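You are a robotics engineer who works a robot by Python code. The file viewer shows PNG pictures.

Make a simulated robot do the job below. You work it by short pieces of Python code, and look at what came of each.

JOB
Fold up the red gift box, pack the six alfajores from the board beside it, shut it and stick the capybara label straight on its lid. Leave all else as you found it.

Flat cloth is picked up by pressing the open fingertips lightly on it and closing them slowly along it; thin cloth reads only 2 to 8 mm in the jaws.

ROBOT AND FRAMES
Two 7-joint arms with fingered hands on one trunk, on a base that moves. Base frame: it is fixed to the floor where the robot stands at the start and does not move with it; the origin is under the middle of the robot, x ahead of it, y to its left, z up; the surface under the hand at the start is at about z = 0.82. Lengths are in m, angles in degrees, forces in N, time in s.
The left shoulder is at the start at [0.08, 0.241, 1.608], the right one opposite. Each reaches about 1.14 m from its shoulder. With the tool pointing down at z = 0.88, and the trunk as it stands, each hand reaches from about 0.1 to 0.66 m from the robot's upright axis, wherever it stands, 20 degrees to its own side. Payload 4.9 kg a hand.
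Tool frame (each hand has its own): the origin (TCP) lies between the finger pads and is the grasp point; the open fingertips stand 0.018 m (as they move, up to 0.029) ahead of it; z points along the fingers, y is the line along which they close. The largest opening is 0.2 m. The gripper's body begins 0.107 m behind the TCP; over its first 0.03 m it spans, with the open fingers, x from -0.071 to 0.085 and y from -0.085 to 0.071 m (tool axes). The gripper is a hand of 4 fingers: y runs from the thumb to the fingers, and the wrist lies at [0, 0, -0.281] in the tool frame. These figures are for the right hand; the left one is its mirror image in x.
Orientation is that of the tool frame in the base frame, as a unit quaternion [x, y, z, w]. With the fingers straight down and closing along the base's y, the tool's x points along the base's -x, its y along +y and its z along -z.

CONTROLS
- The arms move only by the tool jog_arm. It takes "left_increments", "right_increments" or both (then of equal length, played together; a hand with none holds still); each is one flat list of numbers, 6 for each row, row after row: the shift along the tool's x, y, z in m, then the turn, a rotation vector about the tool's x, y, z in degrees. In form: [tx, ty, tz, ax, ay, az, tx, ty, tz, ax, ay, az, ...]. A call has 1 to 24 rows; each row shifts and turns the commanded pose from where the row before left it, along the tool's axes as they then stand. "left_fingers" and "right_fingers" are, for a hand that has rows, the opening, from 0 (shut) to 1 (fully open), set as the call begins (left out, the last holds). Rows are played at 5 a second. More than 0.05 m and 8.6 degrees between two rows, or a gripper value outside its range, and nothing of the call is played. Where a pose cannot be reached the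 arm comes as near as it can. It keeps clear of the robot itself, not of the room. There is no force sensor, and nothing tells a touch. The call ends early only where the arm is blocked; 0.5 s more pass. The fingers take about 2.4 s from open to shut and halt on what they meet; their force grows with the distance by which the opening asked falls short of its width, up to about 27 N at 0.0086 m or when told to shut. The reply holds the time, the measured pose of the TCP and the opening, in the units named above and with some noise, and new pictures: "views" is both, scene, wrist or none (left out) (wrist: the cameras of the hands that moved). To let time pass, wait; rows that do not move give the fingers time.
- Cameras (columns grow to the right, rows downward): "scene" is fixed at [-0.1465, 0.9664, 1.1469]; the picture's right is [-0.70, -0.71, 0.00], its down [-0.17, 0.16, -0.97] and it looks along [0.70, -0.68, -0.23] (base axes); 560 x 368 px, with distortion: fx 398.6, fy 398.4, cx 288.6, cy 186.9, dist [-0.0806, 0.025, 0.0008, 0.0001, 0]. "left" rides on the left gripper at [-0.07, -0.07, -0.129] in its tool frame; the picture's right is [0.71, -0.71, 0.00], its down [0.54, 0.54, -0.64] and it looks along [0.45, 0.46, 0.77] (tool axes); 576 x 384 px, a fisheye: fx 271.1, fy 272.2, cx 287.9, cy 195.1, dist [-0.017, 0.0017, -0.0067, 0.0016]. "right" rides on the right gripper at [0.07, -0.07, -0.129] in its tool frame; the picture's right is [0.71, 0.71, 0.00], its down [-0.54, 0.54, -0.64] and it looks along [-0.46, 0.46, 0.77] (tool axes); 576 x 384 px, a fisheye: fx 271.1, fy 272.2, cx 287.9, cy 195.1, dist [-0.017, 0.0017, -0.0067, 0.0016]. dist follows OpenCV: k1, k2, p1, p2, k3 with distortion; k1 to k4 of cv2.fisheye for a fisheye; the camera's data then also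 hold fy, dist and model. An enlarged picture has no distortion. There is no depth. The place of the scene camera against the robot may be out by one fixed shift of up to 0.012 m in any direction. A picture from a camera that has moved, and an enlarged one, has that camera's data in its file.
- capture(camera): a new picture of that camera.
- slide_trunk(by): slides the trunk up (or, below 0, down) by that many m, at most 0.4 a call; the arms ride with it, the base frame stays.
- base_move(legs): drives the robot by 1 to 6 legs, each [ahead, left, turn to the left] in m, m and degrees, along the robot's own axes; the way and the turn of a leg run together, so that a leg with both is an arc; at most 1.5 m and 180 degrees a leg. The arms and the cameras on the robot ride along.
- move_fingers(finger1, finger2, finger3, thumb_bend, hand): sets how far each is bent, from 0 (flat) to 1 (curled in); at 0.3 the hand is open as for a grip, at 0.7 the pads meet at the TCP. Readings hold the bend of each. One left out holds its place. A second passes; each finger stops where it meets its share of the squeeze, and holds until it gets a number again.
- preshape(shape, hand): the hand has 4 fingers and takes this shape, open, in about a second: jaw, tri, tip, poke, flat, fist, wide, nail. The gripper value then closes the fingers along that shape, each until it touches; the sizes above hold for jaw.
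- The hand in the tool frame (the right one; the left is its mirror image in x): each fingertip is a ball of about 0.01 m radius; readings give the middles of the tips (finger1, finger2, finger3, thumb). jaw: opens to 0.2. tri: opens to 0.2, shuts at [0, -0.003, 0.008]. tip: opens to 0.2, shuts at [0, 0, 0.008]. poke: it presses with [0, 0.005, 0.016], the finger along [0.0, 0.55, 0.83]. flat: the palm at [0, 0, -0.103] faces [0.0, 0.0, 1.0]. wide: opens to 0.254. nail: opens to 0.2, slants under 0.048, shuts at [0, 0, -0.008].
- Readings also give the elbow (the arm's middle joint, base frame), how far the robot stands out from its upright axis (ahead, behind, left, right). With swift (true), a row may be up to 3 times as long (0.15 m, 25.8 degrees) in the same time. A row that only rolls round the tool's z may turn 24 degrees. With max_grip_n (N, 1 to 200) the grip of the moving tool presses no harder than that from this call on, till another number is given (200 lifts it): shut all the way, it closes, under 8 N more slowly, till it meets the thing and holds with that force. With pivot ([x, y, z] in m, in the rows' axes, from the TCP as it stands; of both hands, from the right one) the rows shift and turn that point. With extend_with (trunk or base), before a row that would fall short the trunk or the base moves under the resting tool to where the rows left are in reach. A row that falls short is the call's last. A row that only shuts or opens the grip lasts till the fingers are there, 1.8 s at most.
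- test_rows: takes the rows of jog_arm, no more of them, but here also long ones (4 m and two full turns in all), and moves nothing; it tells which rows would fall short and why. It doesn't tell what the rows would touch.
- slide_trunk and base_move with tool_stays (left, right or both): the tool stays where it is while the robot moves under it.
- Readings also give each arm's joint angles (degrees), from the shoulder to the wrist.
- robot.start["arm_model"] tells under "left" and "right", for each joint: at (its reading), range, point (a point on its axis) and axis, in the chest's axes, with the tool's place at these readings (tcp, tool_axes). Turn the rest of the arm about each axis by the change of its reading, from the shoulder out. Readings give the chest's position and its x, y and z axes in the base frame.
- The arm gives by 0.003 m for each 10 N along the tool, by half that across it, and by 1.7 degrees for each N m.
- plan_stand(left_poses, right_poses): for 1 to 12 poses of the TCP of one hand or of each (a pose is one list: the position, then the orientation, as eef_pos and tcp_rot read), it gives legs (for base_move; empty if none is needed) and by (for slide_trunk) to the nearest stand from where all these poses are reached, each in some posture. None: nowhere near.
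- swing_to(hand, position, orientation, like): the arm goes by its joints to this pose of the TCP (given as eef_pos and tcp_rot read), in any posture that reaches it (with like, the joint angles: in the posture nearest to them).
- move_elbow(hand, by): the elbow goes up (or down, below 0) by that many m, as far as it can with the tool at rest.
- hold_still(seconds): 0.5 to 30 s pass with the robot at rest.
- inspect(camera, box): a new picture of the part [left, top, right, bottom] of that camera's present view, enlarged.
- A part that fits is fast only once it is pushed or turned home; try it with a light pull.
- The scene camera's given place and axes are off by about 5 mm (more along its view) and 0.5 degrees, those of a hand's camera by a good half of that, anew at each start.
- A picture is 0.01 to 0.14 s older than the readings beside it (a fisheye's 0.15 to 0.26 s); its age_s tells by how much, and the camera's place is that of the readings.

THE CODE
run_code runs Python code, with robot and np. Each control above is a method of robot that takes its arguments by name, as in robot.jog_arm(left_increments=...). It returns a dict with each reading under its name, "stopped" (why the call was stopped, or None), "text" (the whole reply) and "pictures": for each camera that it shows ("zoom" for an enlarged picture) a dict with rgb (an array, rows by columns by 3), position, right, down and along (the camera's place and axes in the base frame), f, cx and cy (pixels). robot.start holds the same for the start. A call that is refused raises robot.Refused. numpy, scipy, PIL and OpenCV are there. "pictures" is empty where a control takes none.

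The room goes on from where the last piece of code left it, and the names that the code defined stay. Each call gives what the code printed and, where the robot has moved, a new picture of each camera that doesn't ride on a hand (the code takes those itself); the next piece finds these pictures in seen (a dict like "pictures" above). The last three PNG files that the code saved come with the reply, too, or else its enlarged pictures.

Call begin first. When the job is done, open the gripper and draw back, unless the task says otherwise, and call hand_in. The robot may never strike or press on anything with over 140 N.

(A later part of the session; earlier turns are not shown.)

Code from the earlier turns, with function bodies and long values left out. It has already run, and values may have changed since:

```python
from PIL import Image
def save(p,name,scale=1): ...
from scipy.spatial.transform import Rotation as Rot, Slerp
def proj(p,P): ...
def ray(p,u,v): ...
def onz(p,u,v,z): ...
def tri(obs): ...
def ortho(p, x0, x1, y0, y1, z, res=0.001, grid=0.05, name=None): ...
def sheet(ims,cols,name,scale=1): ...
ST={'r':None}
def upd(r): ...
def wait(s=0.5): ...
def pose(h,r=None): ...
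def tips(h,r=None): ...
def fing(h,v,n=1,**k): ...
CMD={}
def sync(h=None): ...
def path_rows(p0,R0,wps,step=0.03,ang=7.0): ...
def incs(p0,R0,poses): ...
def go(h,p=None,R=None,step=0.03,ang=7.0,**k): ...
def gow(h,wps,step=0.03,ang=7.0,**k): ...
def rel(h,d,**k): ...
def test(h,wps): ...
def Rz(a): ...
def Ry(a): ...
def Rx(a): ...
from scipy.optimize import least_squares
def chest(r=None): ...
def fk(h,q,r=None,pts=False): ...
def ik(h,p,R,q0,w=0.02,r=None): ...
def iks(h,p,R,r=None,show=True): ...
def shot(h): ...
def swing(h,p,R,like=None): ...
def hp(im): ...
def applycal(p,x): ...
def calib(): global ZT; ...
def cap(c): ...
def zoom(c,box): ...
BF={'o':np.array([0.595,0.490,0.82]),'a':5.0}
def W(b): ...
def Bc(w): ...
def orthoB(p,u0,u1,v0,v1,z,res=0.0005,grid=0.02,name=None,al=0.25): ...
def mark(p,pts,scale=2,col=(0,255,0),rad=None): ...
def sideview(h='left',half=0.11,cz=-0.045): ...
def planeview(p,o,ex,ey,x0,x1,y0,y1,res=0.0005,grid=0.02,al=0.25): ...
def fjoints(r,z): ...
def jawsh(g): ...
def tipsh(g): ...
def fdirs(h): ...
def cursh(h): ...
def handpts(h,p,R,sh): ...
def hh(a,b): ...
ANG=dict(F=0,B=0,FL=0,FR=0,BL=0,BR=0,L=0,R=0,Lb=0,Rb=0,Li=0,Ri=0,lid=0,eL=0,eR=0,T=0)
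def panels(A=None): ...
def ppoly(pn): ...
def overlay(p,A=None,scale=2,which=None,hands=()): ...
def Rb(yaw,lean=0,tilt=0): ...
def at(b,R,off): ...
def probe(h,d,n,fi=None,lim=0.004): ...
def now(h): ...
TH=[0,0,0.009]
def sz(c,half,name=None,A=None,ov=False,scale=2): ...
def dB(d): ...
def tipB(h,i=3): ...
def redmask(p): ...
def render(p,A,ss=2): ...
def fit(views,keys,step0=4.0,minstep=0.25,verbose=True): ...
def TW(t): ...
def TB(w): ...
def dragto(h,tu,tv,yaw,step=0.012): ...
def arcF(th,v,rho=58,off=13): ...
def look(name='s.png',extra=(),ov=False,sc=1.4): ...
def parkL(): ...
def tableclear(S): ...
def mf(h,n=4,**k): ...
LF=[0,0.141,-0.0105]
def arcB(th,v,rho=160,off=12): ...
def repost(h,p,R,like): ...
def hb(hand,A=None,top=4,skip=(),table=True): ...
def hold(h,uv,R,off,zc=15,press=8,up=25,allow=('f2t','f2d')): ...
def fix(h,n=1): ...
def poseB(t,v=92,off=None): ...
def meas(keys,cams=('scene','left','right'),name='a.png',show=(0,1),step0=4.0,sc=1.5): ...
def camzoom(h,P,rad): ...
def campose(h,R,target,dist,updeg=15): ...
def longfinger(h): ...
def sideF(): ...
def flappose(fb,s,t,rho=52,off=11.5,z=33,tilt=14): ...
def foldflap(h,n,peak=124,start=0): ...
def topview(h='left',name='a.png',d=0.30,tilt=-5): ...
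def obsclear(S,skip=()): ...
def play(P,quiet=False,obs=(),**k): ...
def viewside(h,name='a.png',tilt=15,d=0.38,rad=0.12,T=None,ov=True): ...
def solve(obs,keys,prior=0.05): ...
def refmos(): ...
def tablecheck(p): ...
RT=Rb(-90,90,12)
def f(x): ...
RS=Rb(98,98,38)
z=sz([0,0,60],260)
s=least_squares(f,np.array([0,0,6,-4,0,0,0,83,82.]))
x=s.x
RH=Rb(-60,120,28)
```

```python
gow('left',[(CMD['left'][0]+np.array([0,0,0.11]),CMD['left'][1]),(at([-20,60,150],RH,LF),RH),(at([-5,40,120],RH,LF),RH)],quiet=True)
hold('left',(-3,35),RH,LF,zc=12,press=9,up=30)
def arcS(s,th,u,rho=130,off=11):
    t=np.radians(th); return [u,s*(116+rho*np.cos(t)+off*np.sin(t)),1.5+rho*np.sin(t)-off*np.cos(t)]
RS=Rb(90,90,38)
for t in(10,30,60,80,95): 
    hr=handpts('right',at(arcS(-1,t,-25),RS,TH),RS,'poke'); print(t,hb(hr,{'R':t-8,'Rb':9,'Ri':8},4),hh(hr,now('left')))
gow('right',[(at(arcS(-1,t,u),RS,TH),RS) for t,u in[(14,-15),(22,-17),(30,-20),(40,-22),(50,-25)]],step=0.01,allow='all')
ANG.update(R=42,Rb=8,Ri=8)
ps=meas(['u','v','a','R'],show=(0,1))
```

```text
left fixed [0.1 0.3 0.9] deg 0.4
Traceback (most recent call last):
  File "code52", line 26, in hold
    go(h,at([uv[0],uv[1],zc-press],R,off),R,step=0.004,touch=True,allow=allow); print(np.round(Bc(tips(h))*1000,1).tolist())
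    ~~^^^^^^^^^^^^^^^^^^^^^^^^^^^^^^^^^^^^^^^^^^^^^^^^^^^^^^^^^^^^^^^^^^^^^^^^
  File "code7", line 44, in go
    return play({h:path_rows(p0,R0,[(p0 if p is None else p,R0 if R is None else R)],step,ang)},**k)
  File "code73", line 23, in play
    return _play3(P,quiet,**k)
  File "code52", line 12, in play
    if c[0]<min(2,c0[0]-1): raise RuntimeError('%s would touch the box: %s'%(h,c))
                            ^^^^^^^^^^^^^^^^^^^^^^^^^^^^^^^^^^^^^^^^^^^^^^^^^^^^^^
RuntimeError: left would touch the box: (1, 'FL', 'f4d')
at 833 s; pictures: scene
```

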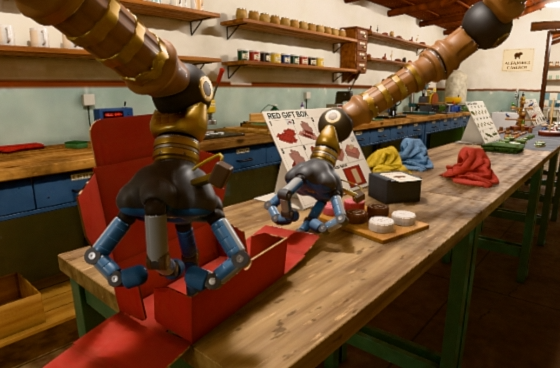

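```python
def wrench(p,R,off,F):
    F=np.array(F,float);Ft=R.inv().apply(F);dp=R.apply(Ft*np.array([1.5e-4,1.5e-4,3e-4]))
    return p+dp,Rot.from_rotvec(np.radians(1.7*np.cross(R.apply(off),F)))*R
def press(h,uv,R,off,zc=12,N=14):
    p=at([uv[0],uv[1],zc],R,off)
    go(h,*wrench(p,R,off,[0,0,-N]),step=0.003,ang=1.5,touch=True,allow='all',chk=False,quiet=True)
    pp,RR=pose(h); print('press',np.round(Bc(tips(h)[1])*1000,1),'lag mm',np.round((pp-CMD[h][0])*1000,1),'deg %.1f'%np.degrees((RR*CMD[h][1].inv()).magnitude()))
def hold(h,uv,R,off,zc=12,N=14,up=30):
    go(h,at([uv[0],uv[1],zc+up],R,off),R,quiet=True); fix(h)
    go(h,at([uv[0],uv[1],zc+1],R,off),R,step=0.01,quiet=True,touch=True,allow=('f2t','f2d')); press(h,uv,R,off,zc,N)
    HOLD[h]=(at([uv[0],uv[1],zc],R,off),R)
def unhold(h,up=0.03):
    p,R=HOLD[h]; go(h,p,R,step=0.003,ang=1.5,touch=True,allow='all',chk=False,quiet=True); go(h,p+np.array([0,0,up]),R,step=0.01,allow='all',quiet=True)
HOLD={}
press('left',(-3,35),RH,LF,zc=11.5); HOLD['left']=(at([-3,35,12],RH,LF),RH)
def arcS(s,th,u,rho=130,off=11):
    t=np.radians(th); return [u,s*(116+rho*np.cos(t)+off*np.sin(t)),1.5+rho*np.sin(t)-off*np.cos(t)]
RS=Rb(90,90,38)
for t in(10,30,60,80,95): 
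    hr=handpts('right',at(arcS(-1,t,-25),RS,TH),RS,'poke'); print(t,hb(hr,{'R':t-8,'Rb':9,'Ri':8},4),hh(hr,now('left')))
gow('right',[(at(arcS(-1,t,u),RS,TH),RS) for t,u in[(14,-15),(22,-17),(30,-20),(40,-22),(50,-25)]],step=0.01,allow='all')
ANG.update(R=42,Rb=8,Ri=8)
ps=meas(['u','v','a','R'],show=(0,1))
```

```text
press [-3.2 35.5 11.9] lag mm [ 1.7 -0.9  5.3] deg 2.9
10 [(-6, 'Ri', 'f4d'), (3, 'table', ''), (39, 'Rb', 'f4t'), (46, 'R', 'f4t')] (234, 'f2m', 'palm')
30 [(-3, 'Ri', 'f4t'), (39, 'Rb', 'f4t'), (46, 'R', 'f4t'), (46, 'table', '')] (213, 'f2m', 'wrist')
60 [(-3, 'Ri', 'f4t'), (39, 'Rb', 'f4t'), (46, 'R', 'f4t'), (54, 'eR', 'f3m')] (150, 'f2m', 'wrist')
80 [(-3, 'Ri', 'f4t'), (20, 'eR', 'f3m'), (39, 'Rb', 'f4t'), (46, 'R', 'f4t')] (105, 'f2m', 'wrist')
95 [(-3, 'Ri', 'f4t'), (11, 'eR', 'f3m'), (39, 'Rb', 'f4t'), (44, 'lid', 'f3m')] (74, 'f2m', 'wrist')
right at [0.3943 0.4371 0.922 ] err mm [-2.   1.1  0.9] deg 0.7
box [0.366  0.6483 0.82  ] yaw 14.91 {'R': 43.5}
at 838 s; pictures: scene, a.png
```

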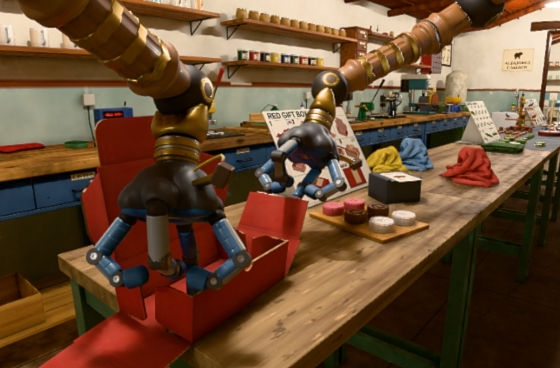

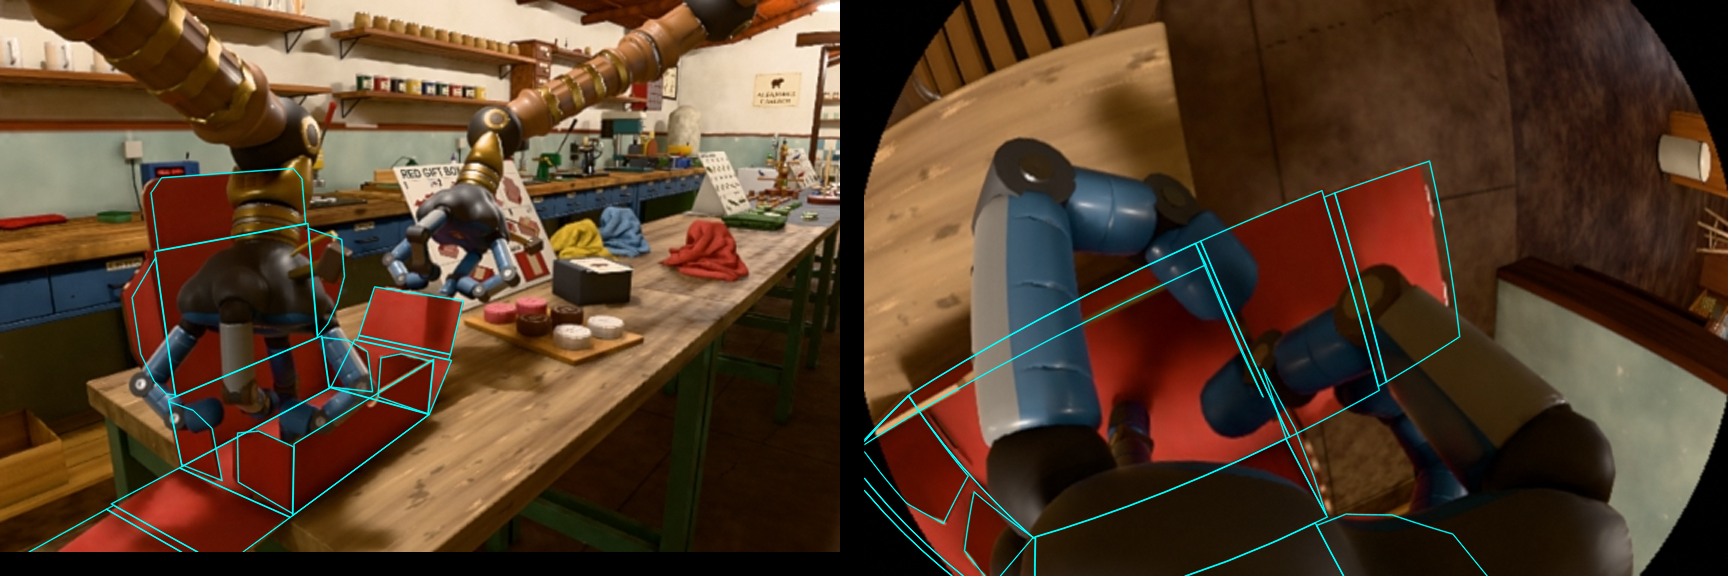

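```python
ANG['lid']=-1
gow('right',[(at(arcS(-1,t,-25),RS,TH),RS) for t in(60,70,80,88,96)],step=0.01,allow='all'); wait(.5)
ANG.update(R=88,Rb=8,Ri=8); z1=sz([0,-110,70],150); a=overlay(z1,None,1.5); pr=cap('right')
gow('right',[(at(arcS(-1,t,-25,off=13),RS,TH),RS) for t in(85,75,65,55,48)]+[(at([-25,-270,110],RS,TH),RS)],step=0.012,allow='all'); wait(.5)
ANG.update(R=55,Rb=3,Ri=3); z2=sz([0,-110,70],150); fit([z2,cap('right')],['R','Rb','Ri'])
sheet([a,overlay(z2,None,1.5)],2,'a.png')
```

```text
right at [0.3704 0.5273 0.9582] err mm [-1.9  0.4 -0.8] deg 0.7
right at [0.4129 0.3776 0.9388] err mm [0.3 2.  1.7] deg 0.6
box [0.366  0.6483 0.82  ] yaw 14.91 {'R': 56.5, 'Rb': -3.0, 'Ri': 3.0}
at 846 s; pictures: scene, a.png
```

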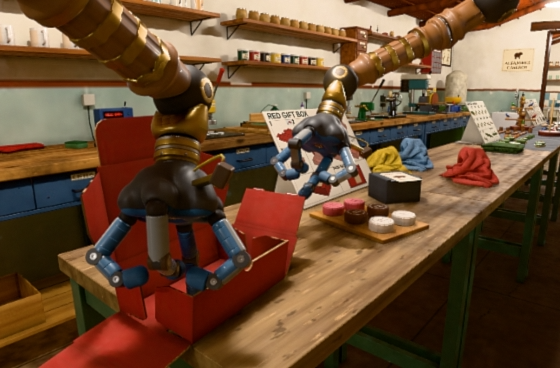

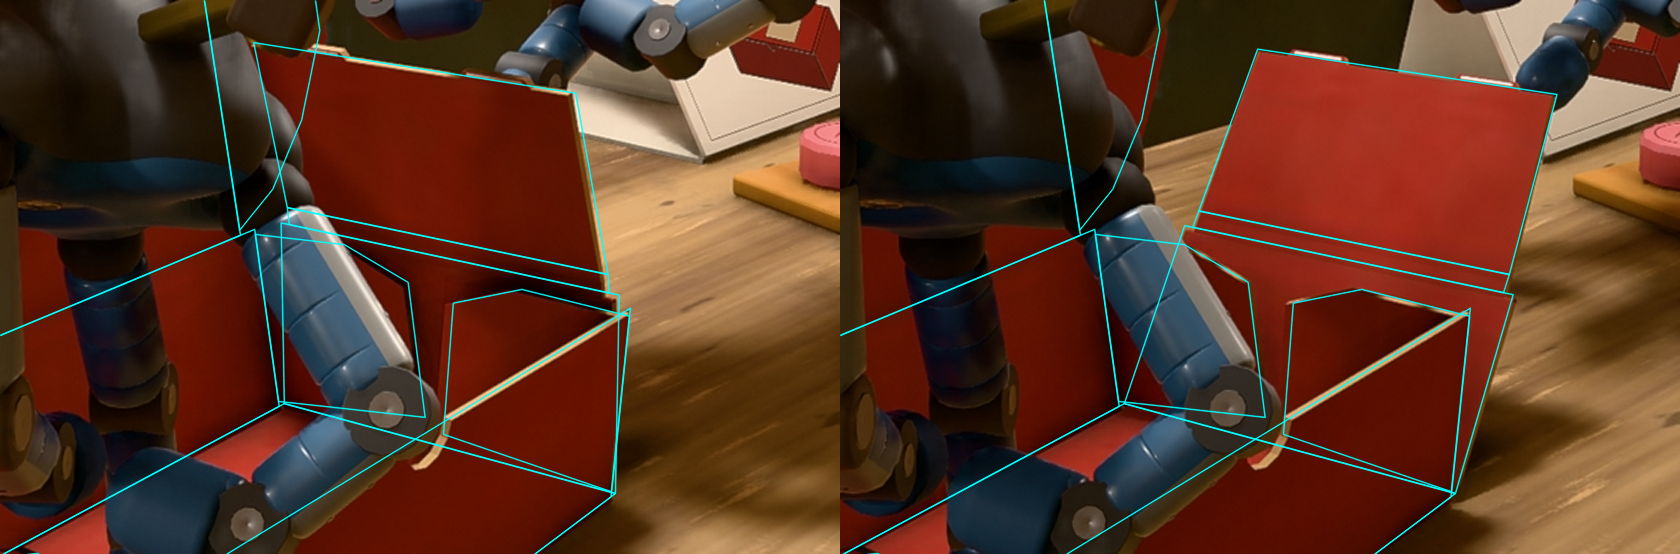

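```python
ANG.update(R=55,Rb=0,Ri=0)
go('right',W([-0.04,-0.36,0.16]),Rb(90,90,10),quiet=True)
longfinger('right')
def rollpt(n,a,tot,u,d,off=11):
    s=1 if n=='L' else -1
    b=min(tot/2,90); R,t,_=panels({n:a,n+'b':b,n+'i':tot-b})[n+'i']
    return (R.apply(np.array([u,s*(196+d),-off])/1000)+t)*1000
def rollA(n,a,tot): b=min(tot/2,90); return {n:a,n+'b':b,n+'i':tot-b}
def rollpose(n,a,tot,u=-30,d=42,off=11):
    s=1 if n=='L' else -1; az=-80*s; tl=np.interp(a+tot,[55,105,150,195],[14,12,0,-8]); R=Rb(az,az,tl)
    return at(rollpt(n,a,tot,u,d,off),R,LF),R
SEQ=[(55,0),(65,8),(78,14),(90,20),(90,35),(90,50),(90,65),(90,80),(90,92),(90,104)]
for a,tot in SEQ[::2]+SEQ[-1:]:
    hr=handpts('right',*rollpose('R',a,tot),'long'); print(a,tot,np.round(rollpt('R',a,tot,-30,42)),hb(hr,rollA('R',a,tot),4),hh(hr,now('left')),hb(now('left'),rollA('R',a,tot),1,skip=[k for k in list(ANG)+['floor'] if k!='Ri'],table=False),obsclear(hr[0]))
```

```text
right 4 [0.75, 0.13, 0.75, 0.82] [[0.034, -0.0007, -0.0382], [-0.0002, 0.1345, -0.0061], [-0.0344, 0.0002, -0.0382], [0.0001, 0.0001, 0.0077]]
right 2 [0.75, 0.03, 0.75, 0.99] [[0.034, -0.0007, -0.0382], [-0.0009, 0.1397, -0.01], [-0.0344, 0.0002, -0.0382], [-0.0005, 0.0342, -0.0493]]
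55 0 [ -30. -195.   95.] [(-4, 'Ri', 'f2d'), (31, 'Rb', 'f2t'), (38, 'R', 'f2t'), (66, 'table', '')] (213, 'f2t', 'f2d') [(182, 'Ri', 'f2d')] (60, 'D')
78 14 [ -30. -141.  122.] [(-1, 'Ri', 'f2t'), (31, 'Rb', 'f2t'), (38, 'R', 'f2t'), (48, 'FR', 'f2t')] (159, 'f2t', 'palm') [(151, 'Ri', 'palm')] (120, 'D')
90 35 [-30. -99. 122.] [(-1, 'Ri', 'f2t'), (31, 'Rb', 'f2t'), (38, 'R', 'f2t'), (40, 'FR', 'f2t')] (118, 'f2d', 'palm') [(98, 'Ri', 'palm')] (160, 'B')
90 65 [-30. -79. 108.] [(-1, 'Ri', 'f2t'), (31, 'Rb', 'f2t'), (36, 'FR', 'f2t'), (38, 'R', 'f2t')] (102, 'f2d', 'palm') [(81, 'Ri', 'f2p')] (182, 'B')
90 92 [-30. -69.  89.] [(-1, 'Ri', 'f2t'), (30, 'Rb', 'f2d'), (33, 'FR', 'f2d'), (36, 'R', 'f2d')] (91, 'f2t', 'f2m') [(66, 'Ri', 'f2m')] (190, 'B')
90 104 [-30. -67.  79.] [(-1, 'Ri', 'f2t'), (28, 'Rb', 'f2d'), (30, 'FR', 'f2d'), (35, 'R', 'f2d')] (88, 'f2t', 'f2m') [(64, 'Ri', 'f2d')] (191, 'board')
at 860 s; pictures: scene
```

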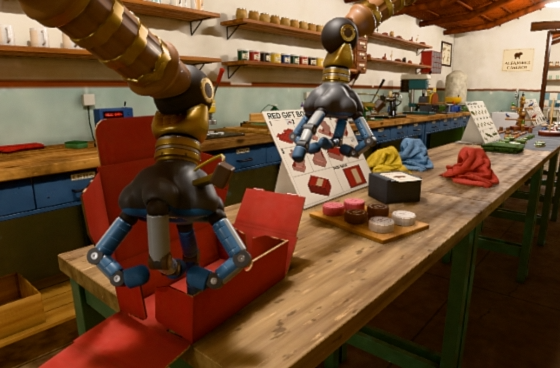

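```python
p,R=rollpose('R',50,0,off=22); go('right',p,R); fix('right')
gow('right',[rollpose('R',a,t) for a,t in SEQ[:7]],step=0.008,allow='all'); wait(.5)
ANG.update(rollA('R',90,65)); print(tipB('right',1),rollpt('R',90,65,-30,42))
z1=sz([0,-90,70],130); sheet([overlay(z1,None,1.5),overlay(cap('right'),None,1.5),overlay(cap('left'),None,1.5)],2,'a.png')
```

```text
right at [0.4034 0.3044 0.8574] err mm [0.6 1.8 0.9] deg 0.5
right fixed [-0.3 -1.   0.2] deg 0.4
right at [0.3692 0.4234 0.9207] err mm [-0.1 -0.4  0.9] deg 0.8
[-30.9 -80.7 108.9] [-30.     -78.8228 108.1231]
at 867 s; pictures: scene, a.png
```

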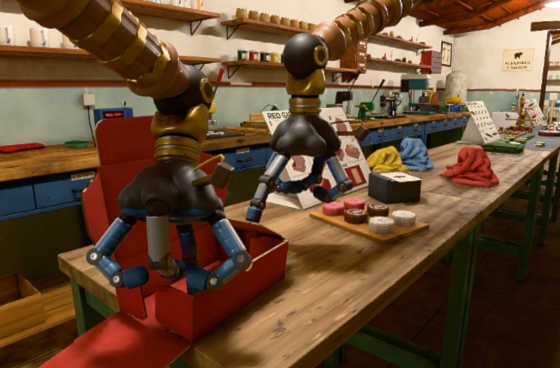

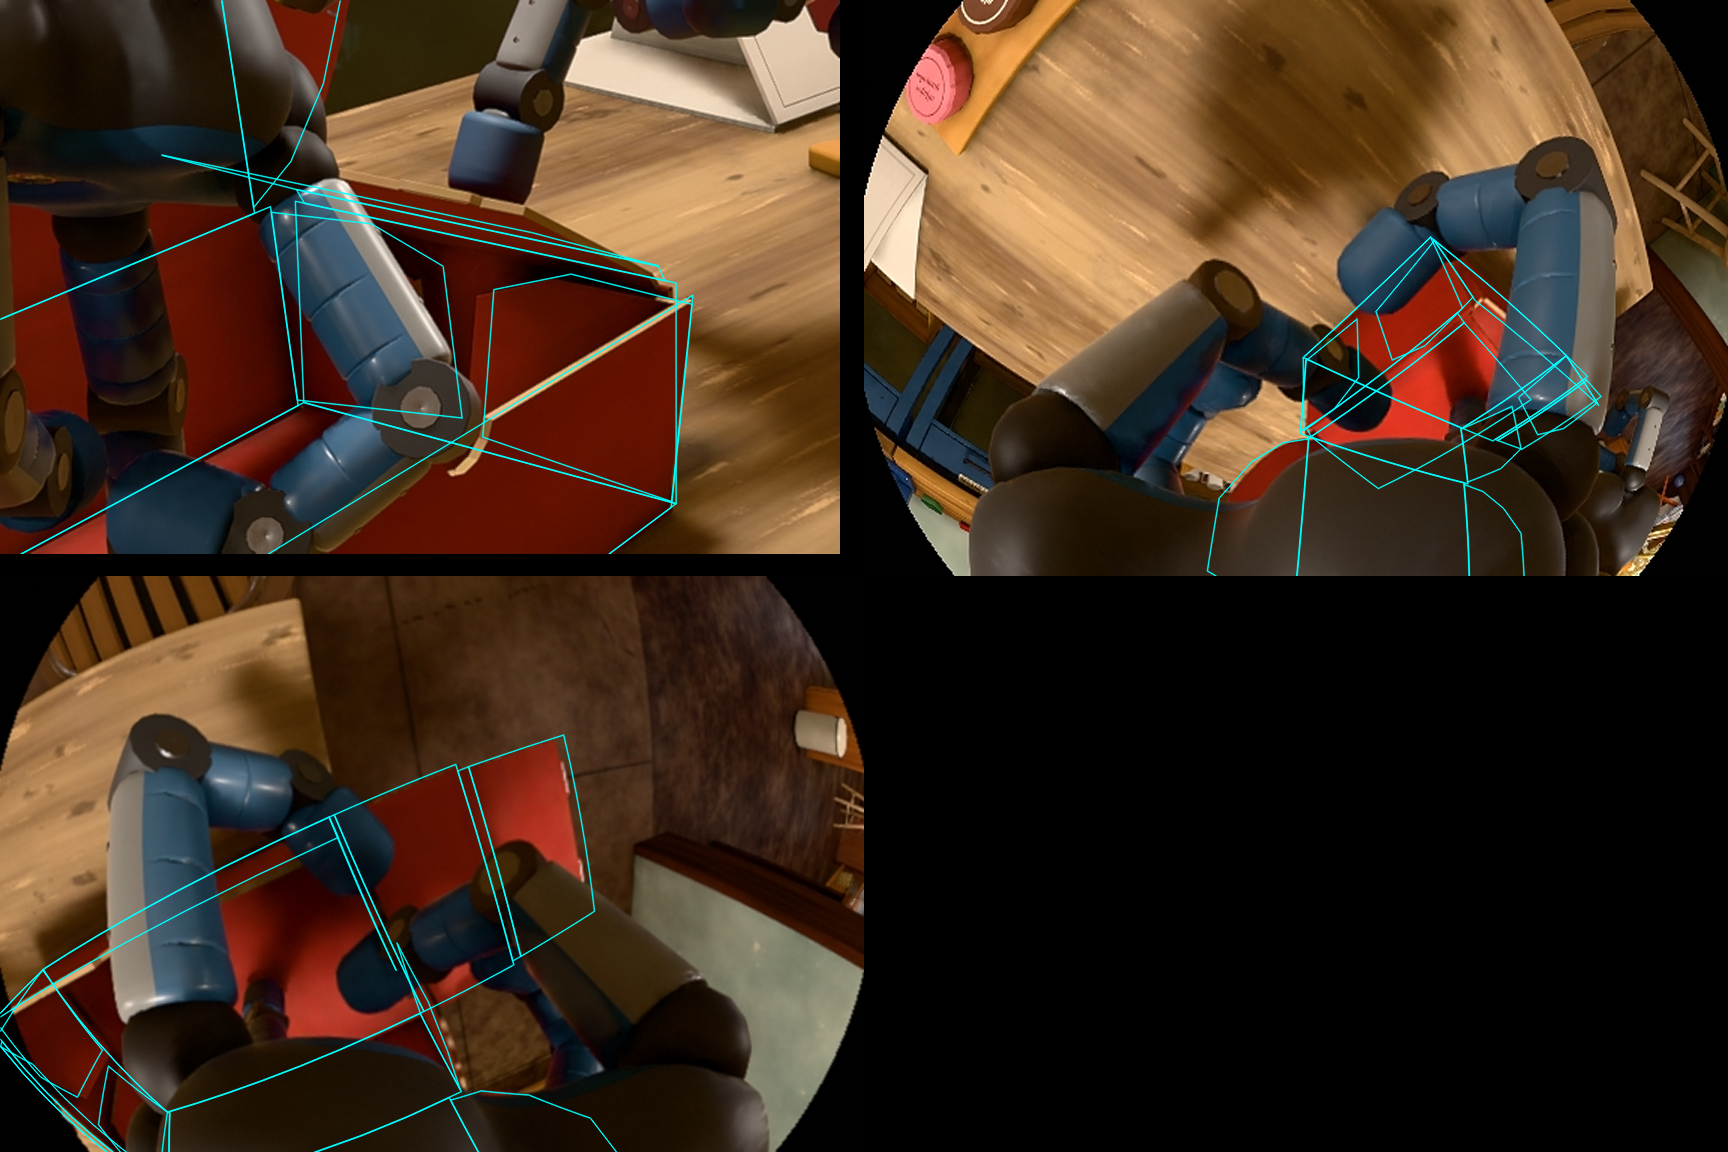

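```python
gow('right',[rollpose('R',a,t,off=10) for a,t in [(90,78),(90,90),(90,100),(90,108)]],step=0.006,allow='all'); wait(.5)
ANG.update(rollA('R',90,106)); print(tipB('right',1))
z1=sz([0,-90,70],130); zr=camzoom('right',W([-0.05,-0.116,0.05]),0.07); sheet([overlay(z1,None,1.5),overlay(zr,None,1.5)],2,'a.png')
```

```text
right at [0.3643 0.4368 0.9049] err mm [-2.1  1.8  0.5] deg 0.8
[-34.2 -67.   77.2]
at 869 s; pictures: scene, a.png
```

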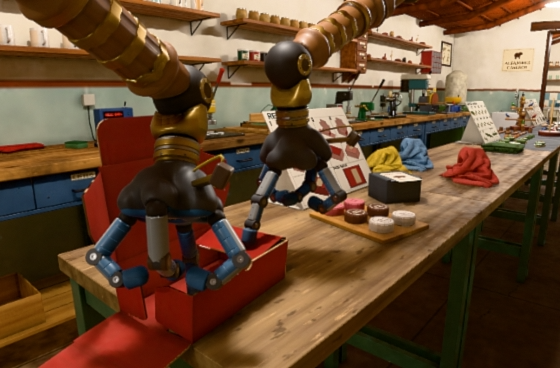

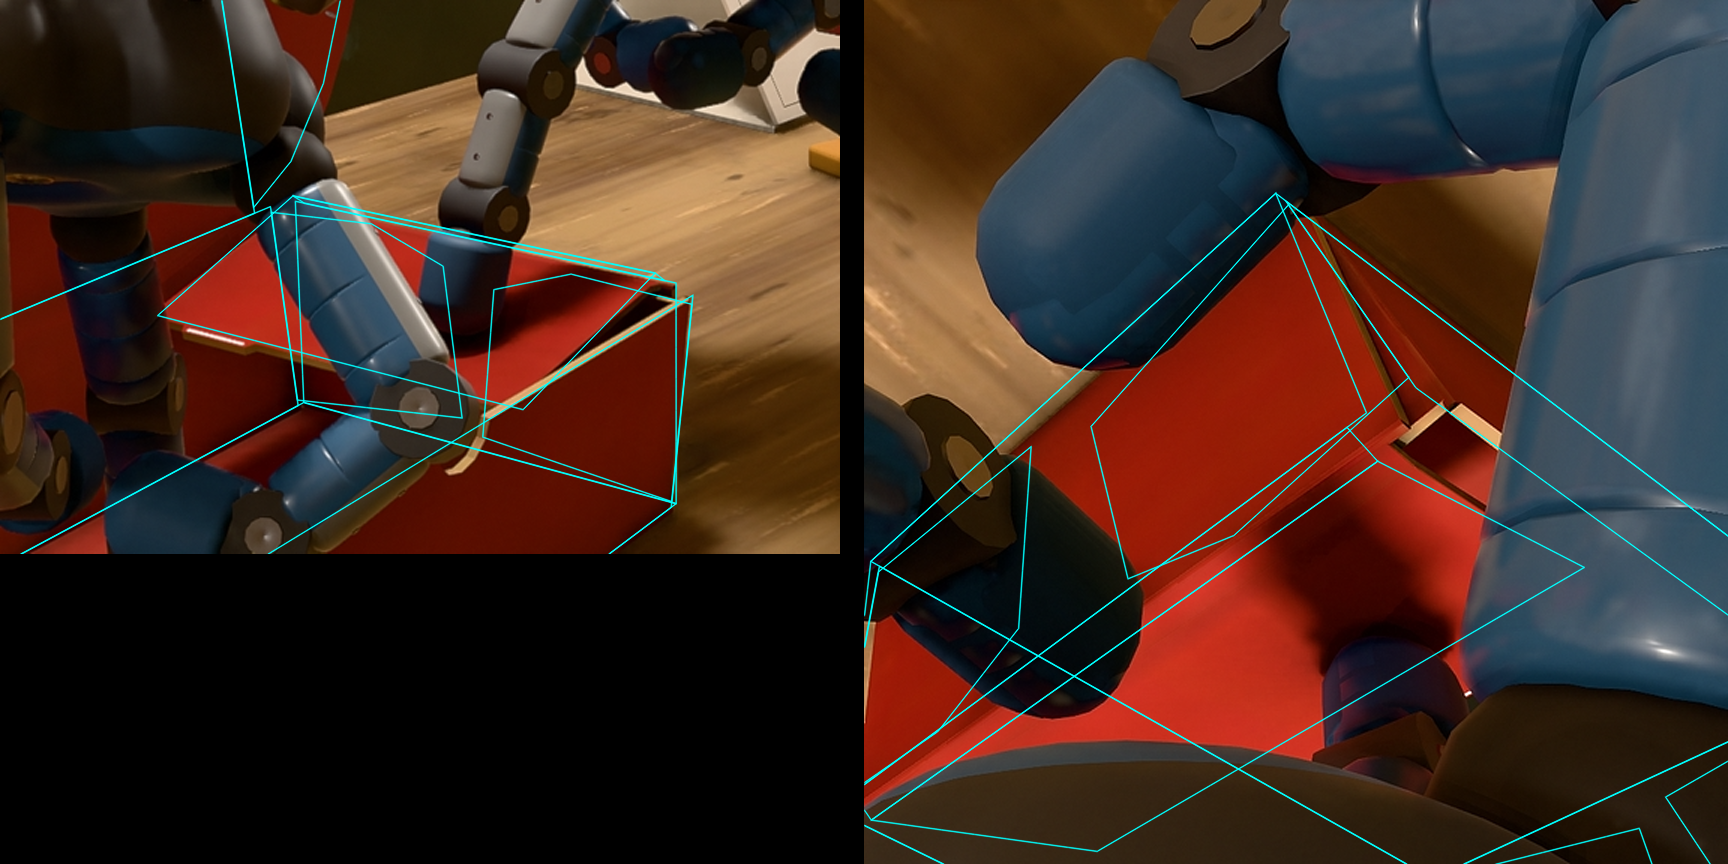

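```python
ANG.update(rollA('R',90,108))
RP=Rb(-62,118,27)
def pushpose(n,tot,u=12,d=54,off=11.5,a=90,R=None):
    R=RP if R is None else R; return at(rollpt(n,a,tot,u,d,off),R,LF),R
hr=now('right')
for tot in(108,):
    for R in(Rb(-62,118,27),Rb(-62,118,20),Rb(-70,110,15)):
        hl=handpts('left',*pushpose('R',tot,R=R),'long'); print(tot,np.round(rollpt('R',90,tot,12,54,11.5)),hh(hl,hr),hb(hl,None,4))
RBK=Rb(85,85,5); hr=handpts('right',at([-15,-128,56],RBK,LF),RBK,'long'); print(hb(hr),obsclear(hr[0]))
for tot in(120,140,160,175,182):
    hl=handpts('left',*pushpose('R',tot,u=5),'long'); print(tot,np.round(rollpt('R',90,tot,5,54,11.5)),hh(hl,hr),hb(hl,rollA('R',90,tot),5))
```

```text
108 [ 12. -55.  73.] (19, 'f2d', 'f2d') [(-1, 'Ri', 'f2t'), (39, 'Rb', 'f2d'), (41, 'lid', 'f3m'), (45, 'R', 'f2d')]
108 [ 12. -55.  73.] (19, 'f2d', 'f2d') [(-1, 'Ri', 'f2t'), (40, 'Rb', 'f2d'), (42, 'eL', 'f3m'), (45, 'lid', 'f3m')]
108 [ 12. -55.  73.] (19, 'f2d', 'f2d') [(-1, 'Ri', 'f2t'), (26, 'eL', 'f3m'), (26, 'lid', 'f3m'), (40, 'F', 'f1d')]
[(0, 'R', 'f2t'), (4, 'Rb', 'f2d'), (8, 'FR', 'f2t'), (11, 'Ri', 'f2d')] (111, 'board')
120 [  5. -57.  61.] (50, 'f2d', 'f2t') [(0, 'Ri', 'f2t'), (36, 'Rb', 'f2d'), (39, 'FR', 'f2d'), (42, 'R', 'f2d'), (43, 'BR', 'f2d')]
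140 [  5. -66.  43.] (40, 'f2d', 'f2t') [(0, 'Ri', 'f2t'), (29, 'Rb', 'f2d'), (29, 'floor', 'f2t'), (30, 'FR', 'f2d'), (32, 'table', '')]
160 [  5. -80.  29.] (28, 'f2d', 'f2t') [(-1, 'Ri', 'f2d'), (15, 'floor', 'f2t'), (17, 'FR', 'f2d'), (18, 'table', ''), (19, 'BR', 'f2d')]
175 [  5. -93.  22.] (18, 'f2d', 'f2t') [(-3, 'Ri', 'f2d'), (6, 'BR', 'f2d'), (6, 'FR', 'f2d'), (7, 'R', 'f2d'), (8, 'Rb', 'f2m')]
182 [  5. -99.  20.] (13, 'f2d', 'f2t') [(-6, 'Ri', 'f2d'), (0, 'BR', 'f2d'), (0, 'R', 'f2d'), (2, 'FR', 'f2d'), (3, 'Rb', 'f2m')]
at 869 s; pictures: none, as the robot has not moved
```

```python
unhold('left',0.04)
p,R=pushpose('R',108,u=20,off=30)
gow('left',[(at([5,20,110],RP,LF),RP),(at([20,-48,105],RP,LF),RP),(p,R)]); fix('left')
z1=sz([0,-80,70],130); sheet([overlay(z1,None,1.5),overlay(cap('left'),None,1.5)],2,'a.png'); print(tipB('left',1),tipB('right',1))
```

```text
left at [0.311  0.7005 0.9663] err mm [ 1.7 -0.4  1.2] deg 0.1
left fixed [ 0.7 -1.2 -0.3] deg 0.2
[ 20.3 -50.5  91. ] [-24.6 -67.1  77.5]
at 875 s; pictures: scene, a.png
```

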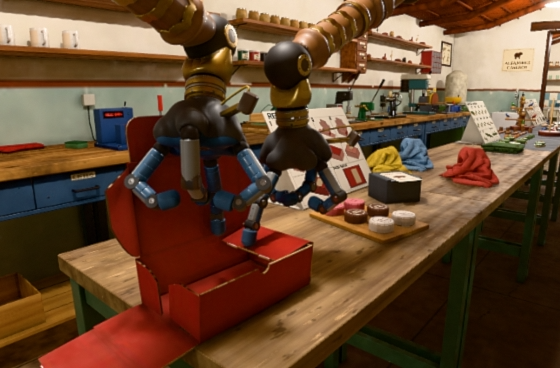

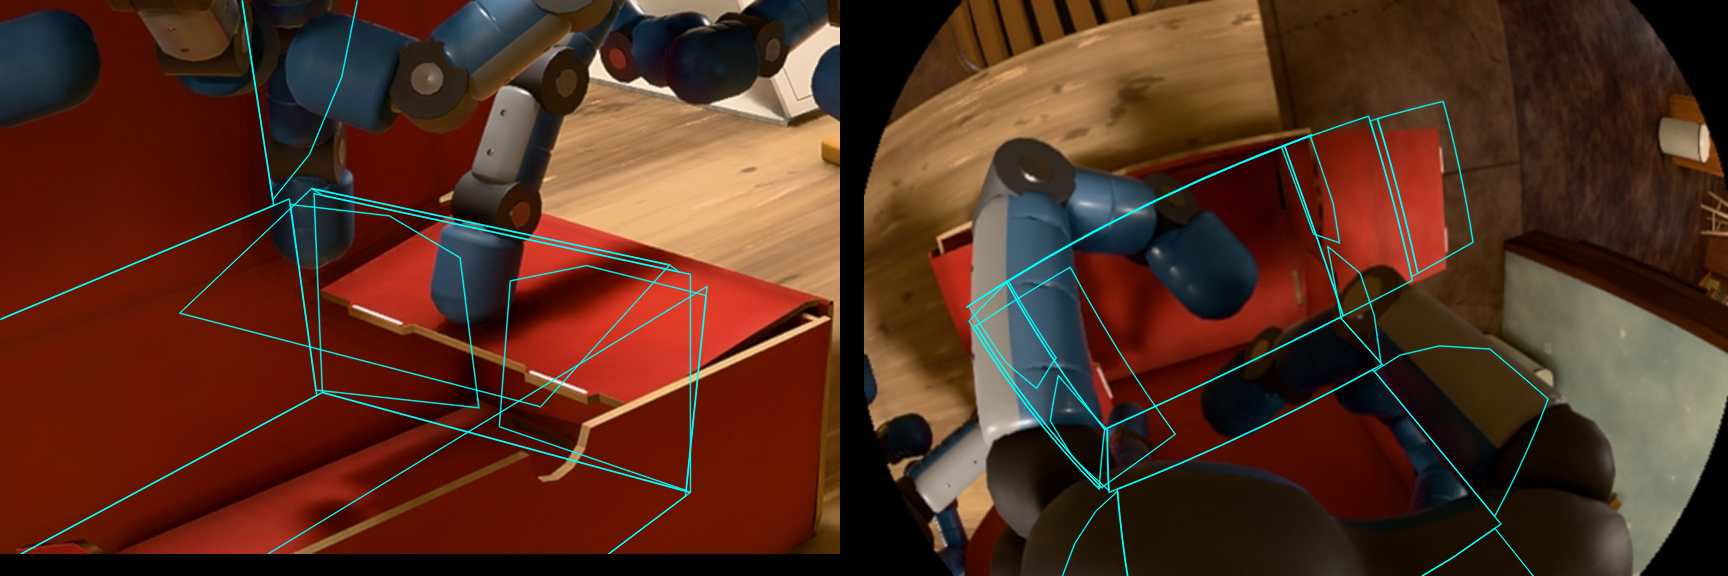

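```python
z=sz([-10,-10,50],200); save(z,'a.png',2.4); print(ST['r']['right_fingertips'][1], pose('right')[0]-CMD['right'][0])
```

```text
[-0.0057, 0.1418, -0.0121] [-0.0004  0.      0.0006]
at 875 s; pictures: a.png
```

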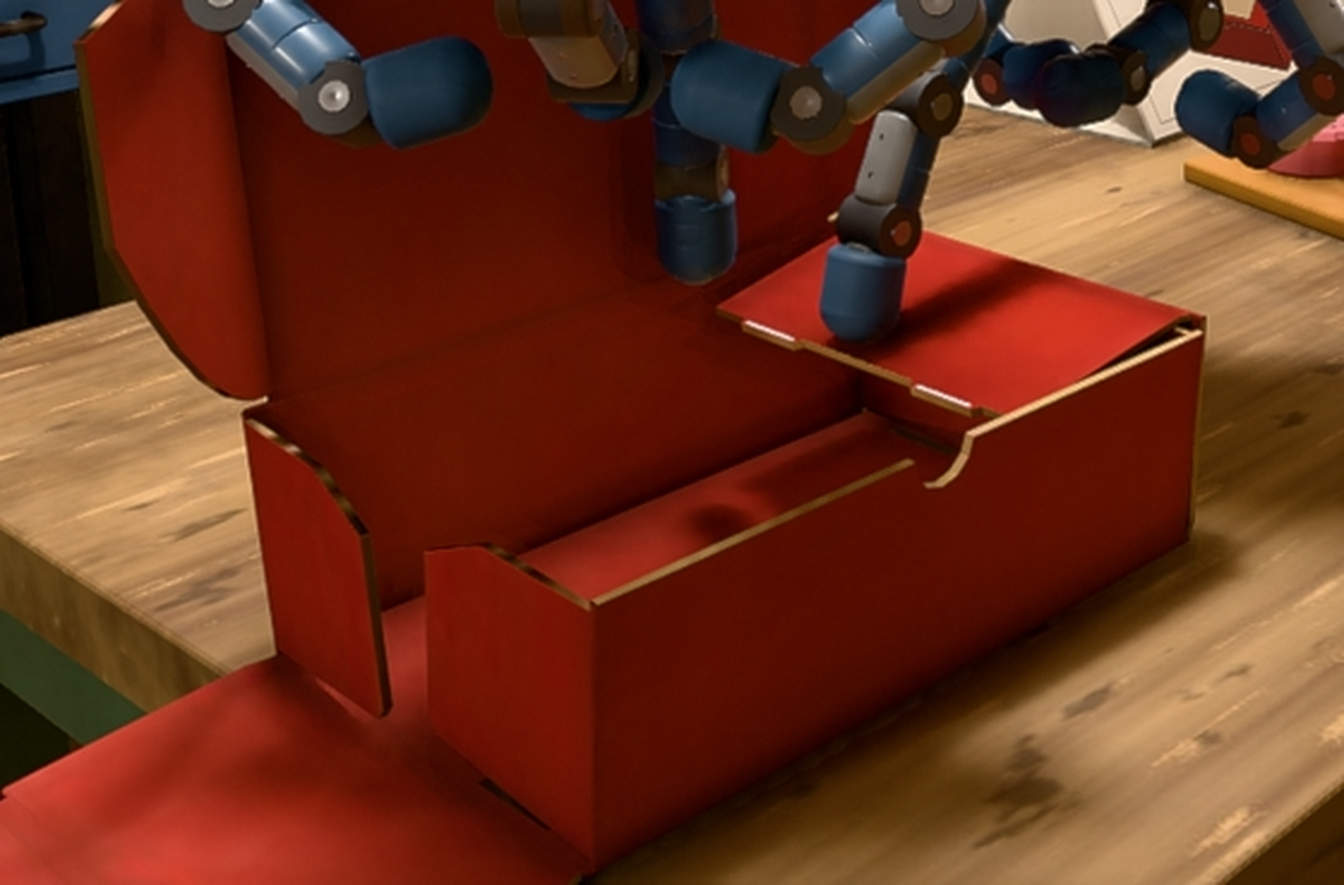

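```python
solve([(z,2.4,'F',(-147,113),(593,604)),(z,2.4,'F',(-147,-113),(1198,332)),(z,2.4,'F',(-75,113),(594,868)),(z,2.4,'F',(-75,-113),(1190,538)),(z,2.4,'B',(146,113),(247,414)),(z,2.4,'B',(75,113),(277,655)),(z,2.4,'B',(75,-113),(864,410)),(z,2.4,'Ri',(69,-266),(718,310)),(z,2.4,'R',(-76,-190),(1203,318))],['u','v','a','F','B','Ri','R'])
print(tipB('right',1),tipB('left',1),TB(BF['o']))
Image.fromarray(overlay(z,None,2)).save('a.png')
```

```text
box [0.3417 0.6252 0.82  ] yaw 3.94 {'F': 86.6, 'B': 85.1, 'Ri': 51.6, 'R': 88.8} res [-2, 0, 3, -2, 2, 3, -3, 1, -1, 2, 2, -3, 0, -1, 0, 0, -1, -1]
[ 14.4 -49.2  77.5] [ 55.4 -24.4  91. ] [-241.7488  157.0479    0.    ]
at 875 s; pictures: a.png
```

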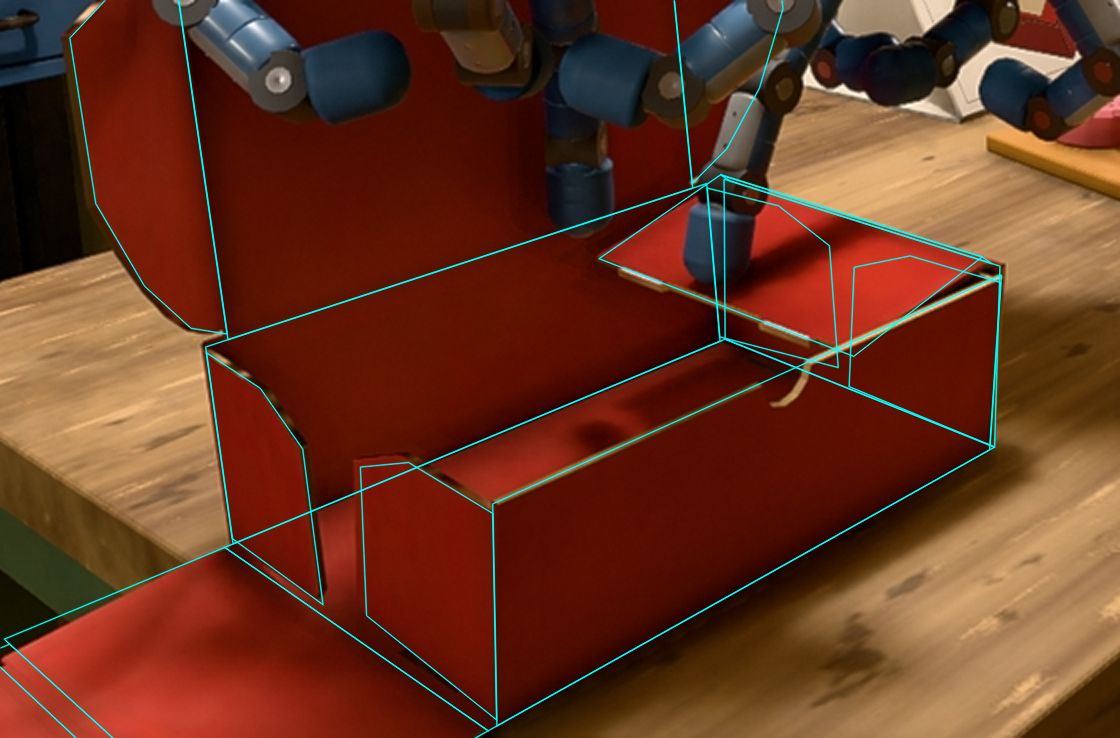

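```python
ANG.update(rollA('R',89,106))
RR1=Rb(90,90,2); pr1=at([18,-50,87],RR1,[-0.005,0.141,-0.011])
RP=Rb(-68,112,18)
hr=handpts('right',pr1,RR1,'long'); print(hb(hr,rollA('R',89,96)))
for b in([50,-15,115],[10,5,115],[-30,-10,115],[-28,-68,110],[-28,-68,84]):
    hl=handpts('left',at(b,RP,LF),RP,'long'); print(b,hh(hl,hr),hb(hl,rollA('R',89,96),4))
```

```text
[(1, 'Ri', 'f2t'), (11, 'eR', 'f3p'), (46, 'Rb', 'f2d'), (48, 'lid', 'palm')]
[50, -15, 115] (33, 'f2t', 'f2d') [(-9, 'eL', 'f3m'), (8, 'lid', 'f3p'), (11, 'T', 'f3p'), (38, 'Ri', 'f2t')]
[10, 5, 115] (38, 'f2t', 'f2d') [(1, 'eL', 'f3m'), (50, 'lid', 'f3p'), (51, 'Ri', 'f2t'), (54, 'T', 'f3p')]
[-30, -10, 115] (41, 'f2t', 'f2d') [(39, 'eL', 'f3m'), (41, 'Ri', 'f2t'), (52, 'F', 'f2t'), (77, 'lid', 'f3m')]
[-28, -68, 110] (17, 'f2d', 'f2m') [(22, 'Ri', 'f2t'), (42, 'Rb', 'f2t'), (46, 'FR', 'f2t'), (49, 'R', 'f2t')]
[-28, -68, 84] (17, 'f2d', 'f2d') [(-3, 'Ri', 'f2t'), (32, 'Rb', 'f2d'), (33, 'FR', 'f2t'), (38, 'R', 'f2t')]
at 875 s; pictures: none, as the robot has not moved
```

```python
print(hb(now('left')),hb(now('right')))
R0=CMD['left'][1]
gow('left',[(at([15,-2,112],R0,LF),R0),(at([-30,-15,115],RP,LF),RP)],step=0.015)
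go('right',pr1,RR1,step=0.003,ang=2,allow='all'); wait(.5); ANG.update(rollA('R',88,96))
z=sz([-10,-10,50],200); Image.fromarray(overlay(z,None,2.4)).save('a.png'); print(tipB('right',1),ST['r']['right_fingertips'][1])
```

```text
[(8, 'eL', 'f3m'), (13, 'lid', 'f2d'), (17, 'T', 'palm'), (20, 'B', 'f2t')] [(-3, 'eR', 'f3p'), (3, 'Ri', 'f2t'), (36, 'lid', 'palm'), (39, 'T', 'palm')]
left at [0.2515 0.7329 0.968 ] err mm [-1.2  1.2 -0.6] deg 0.4
right at [0.366  0.4352 0.891 ] err mm [-1.7 -0.8 -0.1] deg 0.4
[ 18.1 -52.7  85.8] [-0.0066, 0.1394, -0.0095]
at 880 s; pictures: scene, a.png
```

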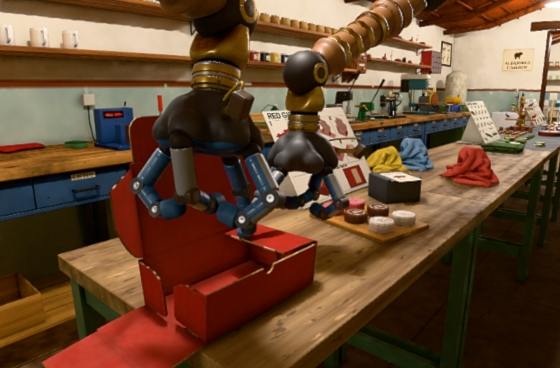

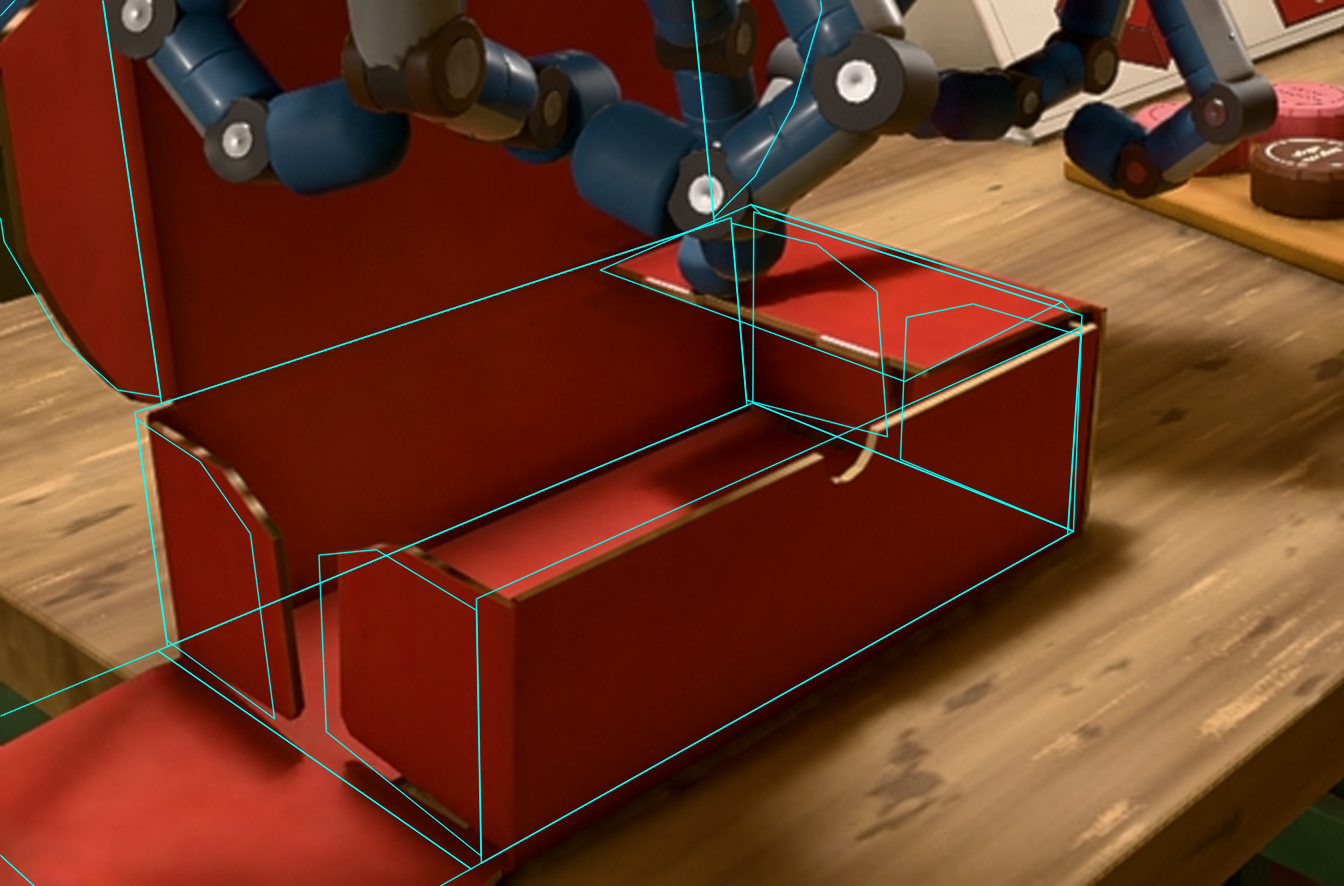

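```python
solve([(z,2.4,'F',(-147,113),(514,601)),(z,2.4,'F',(-147,-113),(1094,325)),(z,2.4,'F',(-75,113),(514,864)),(z,2.4,'F',(-75,-113),(1086,532)),(z,2.4,'B',(146,113),(148,418)),(z,2.4,'B',(75,113),(178,655)),(z,2.4,'Ri',(69,-266),(615,266)),(z,2.4,'Ri',(-69,-266),(926,372)),(z,2.4,'R',(-76,-190),(1104,308))],['u','v','a','F','B','Ri','R'])
print(tipB('right',1)); a,tot=ANG['R'],ANG['Rb']+ANG['Ri']
pt=rollpt('R',a,tot,-24,42,11); print(pt)
RP=Rb(-68,112,18)
gow('left',[(at([pt[0],pt[1],110],RP,LF),RP),(at([pt[0],pt[1],pt[2]+6],RP,LF),RP)],step=0.012,allow=['f2t','f2d']); print(hh(now('left'),now('right')))
go('left',at([pt[0],pt[1],pt[2]-3],RP,LF),RP,step=0.003,allow='all'); wait(.5); print(tipB('left',1))
z=sz([-10,-40,50],170); Image.fromarray(overlay(z,None,2)).save('a.png')
```

```text
box [0.3371 0.6223 0.82  ] yaw 5.30 {'F': 86.4, 'B': 84.2, 'Ri': 48.5, 'R': 86.3} res [-2, 1, 2, -1, 1, 3, -5, -1, 0, 0, 5, -1, -1, -1, 3, 1, -2, 0]
[ 21.7 -50.6  85.8]
[-24.     -73.3727  88.3044]
left at [0.255  0.6692 0.9474] err mm [-2.   0.1 -0.5] deg 0.2
(17, 'f2d', 'f2d')
left at [0.2554 0.6691 0.9392] err mm [-1.6  0.   0.3] deg 0.4
[-25.  -73.9  86.4]
at 884 s; pictures: scene, a.png
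```

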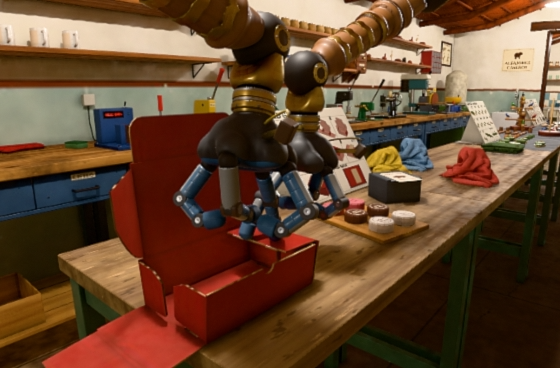

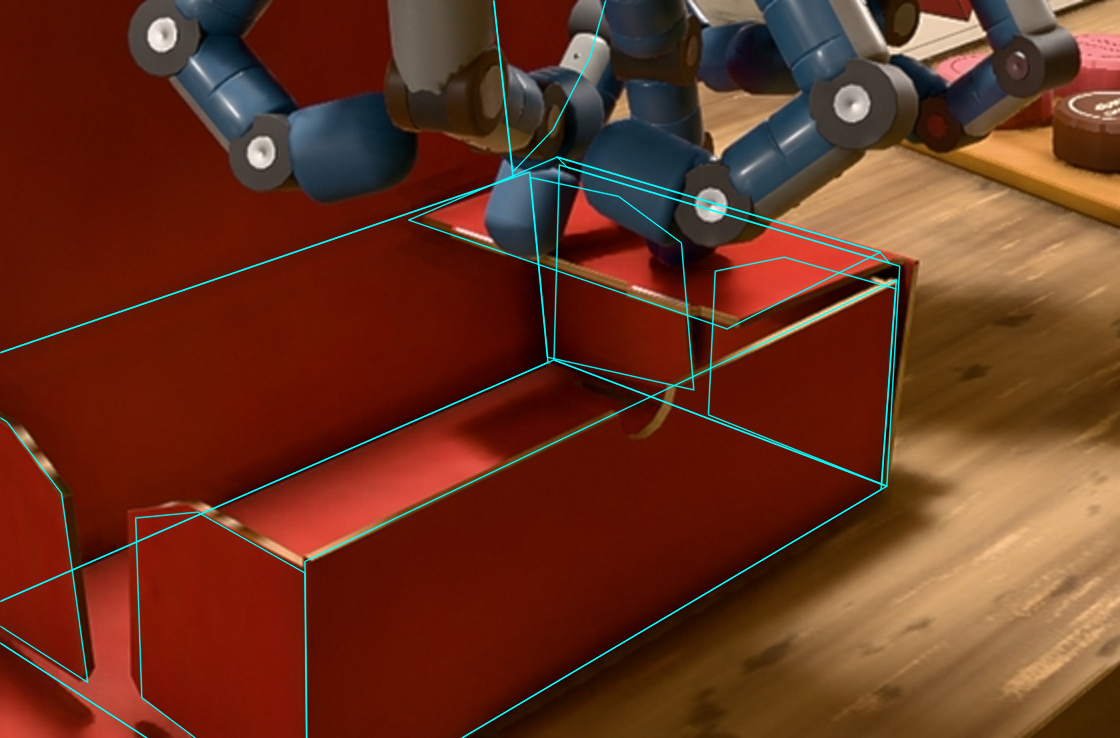

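```python
ANG.update(rollA('R',81,100))
RBK=Rb(85,85,5)
gow('right',[(at([22,-52,104],RR1,LF),RR1),(at([12,-155,104],RBK,LF),RBK),(at([0,-155,56],RBK,LF),RBK)],step=0.015,allow=['f2t','f2d'])
z0=sz([-10,-60,50],170)
go('right',at([0,-128,56],RBK,LF),RBK,step=0.005,allow='all'); wait(.5); ANG.update(rollA('R',89,93)); print(tipB('right',1),tipB('left',1))
z=sz([-10,-60,50],170); sheet([overlay(z0,rollA('R',81,100),1.5),overlay(z,None,1.5)],2,'a.png')
```

```text
right at [0.3513 0.326  0.8525] err mm [-0.9 -2.4 -0.8] deg 0.2
right at [0.349  0.3544 0.8533] err mm [-0.7 -0.9  0. ] deg 0.2
[  -1.2 -132.2   54.5] [-27.5 -73.2  87.1]
at 889 s; pictures: scene, a.png
```

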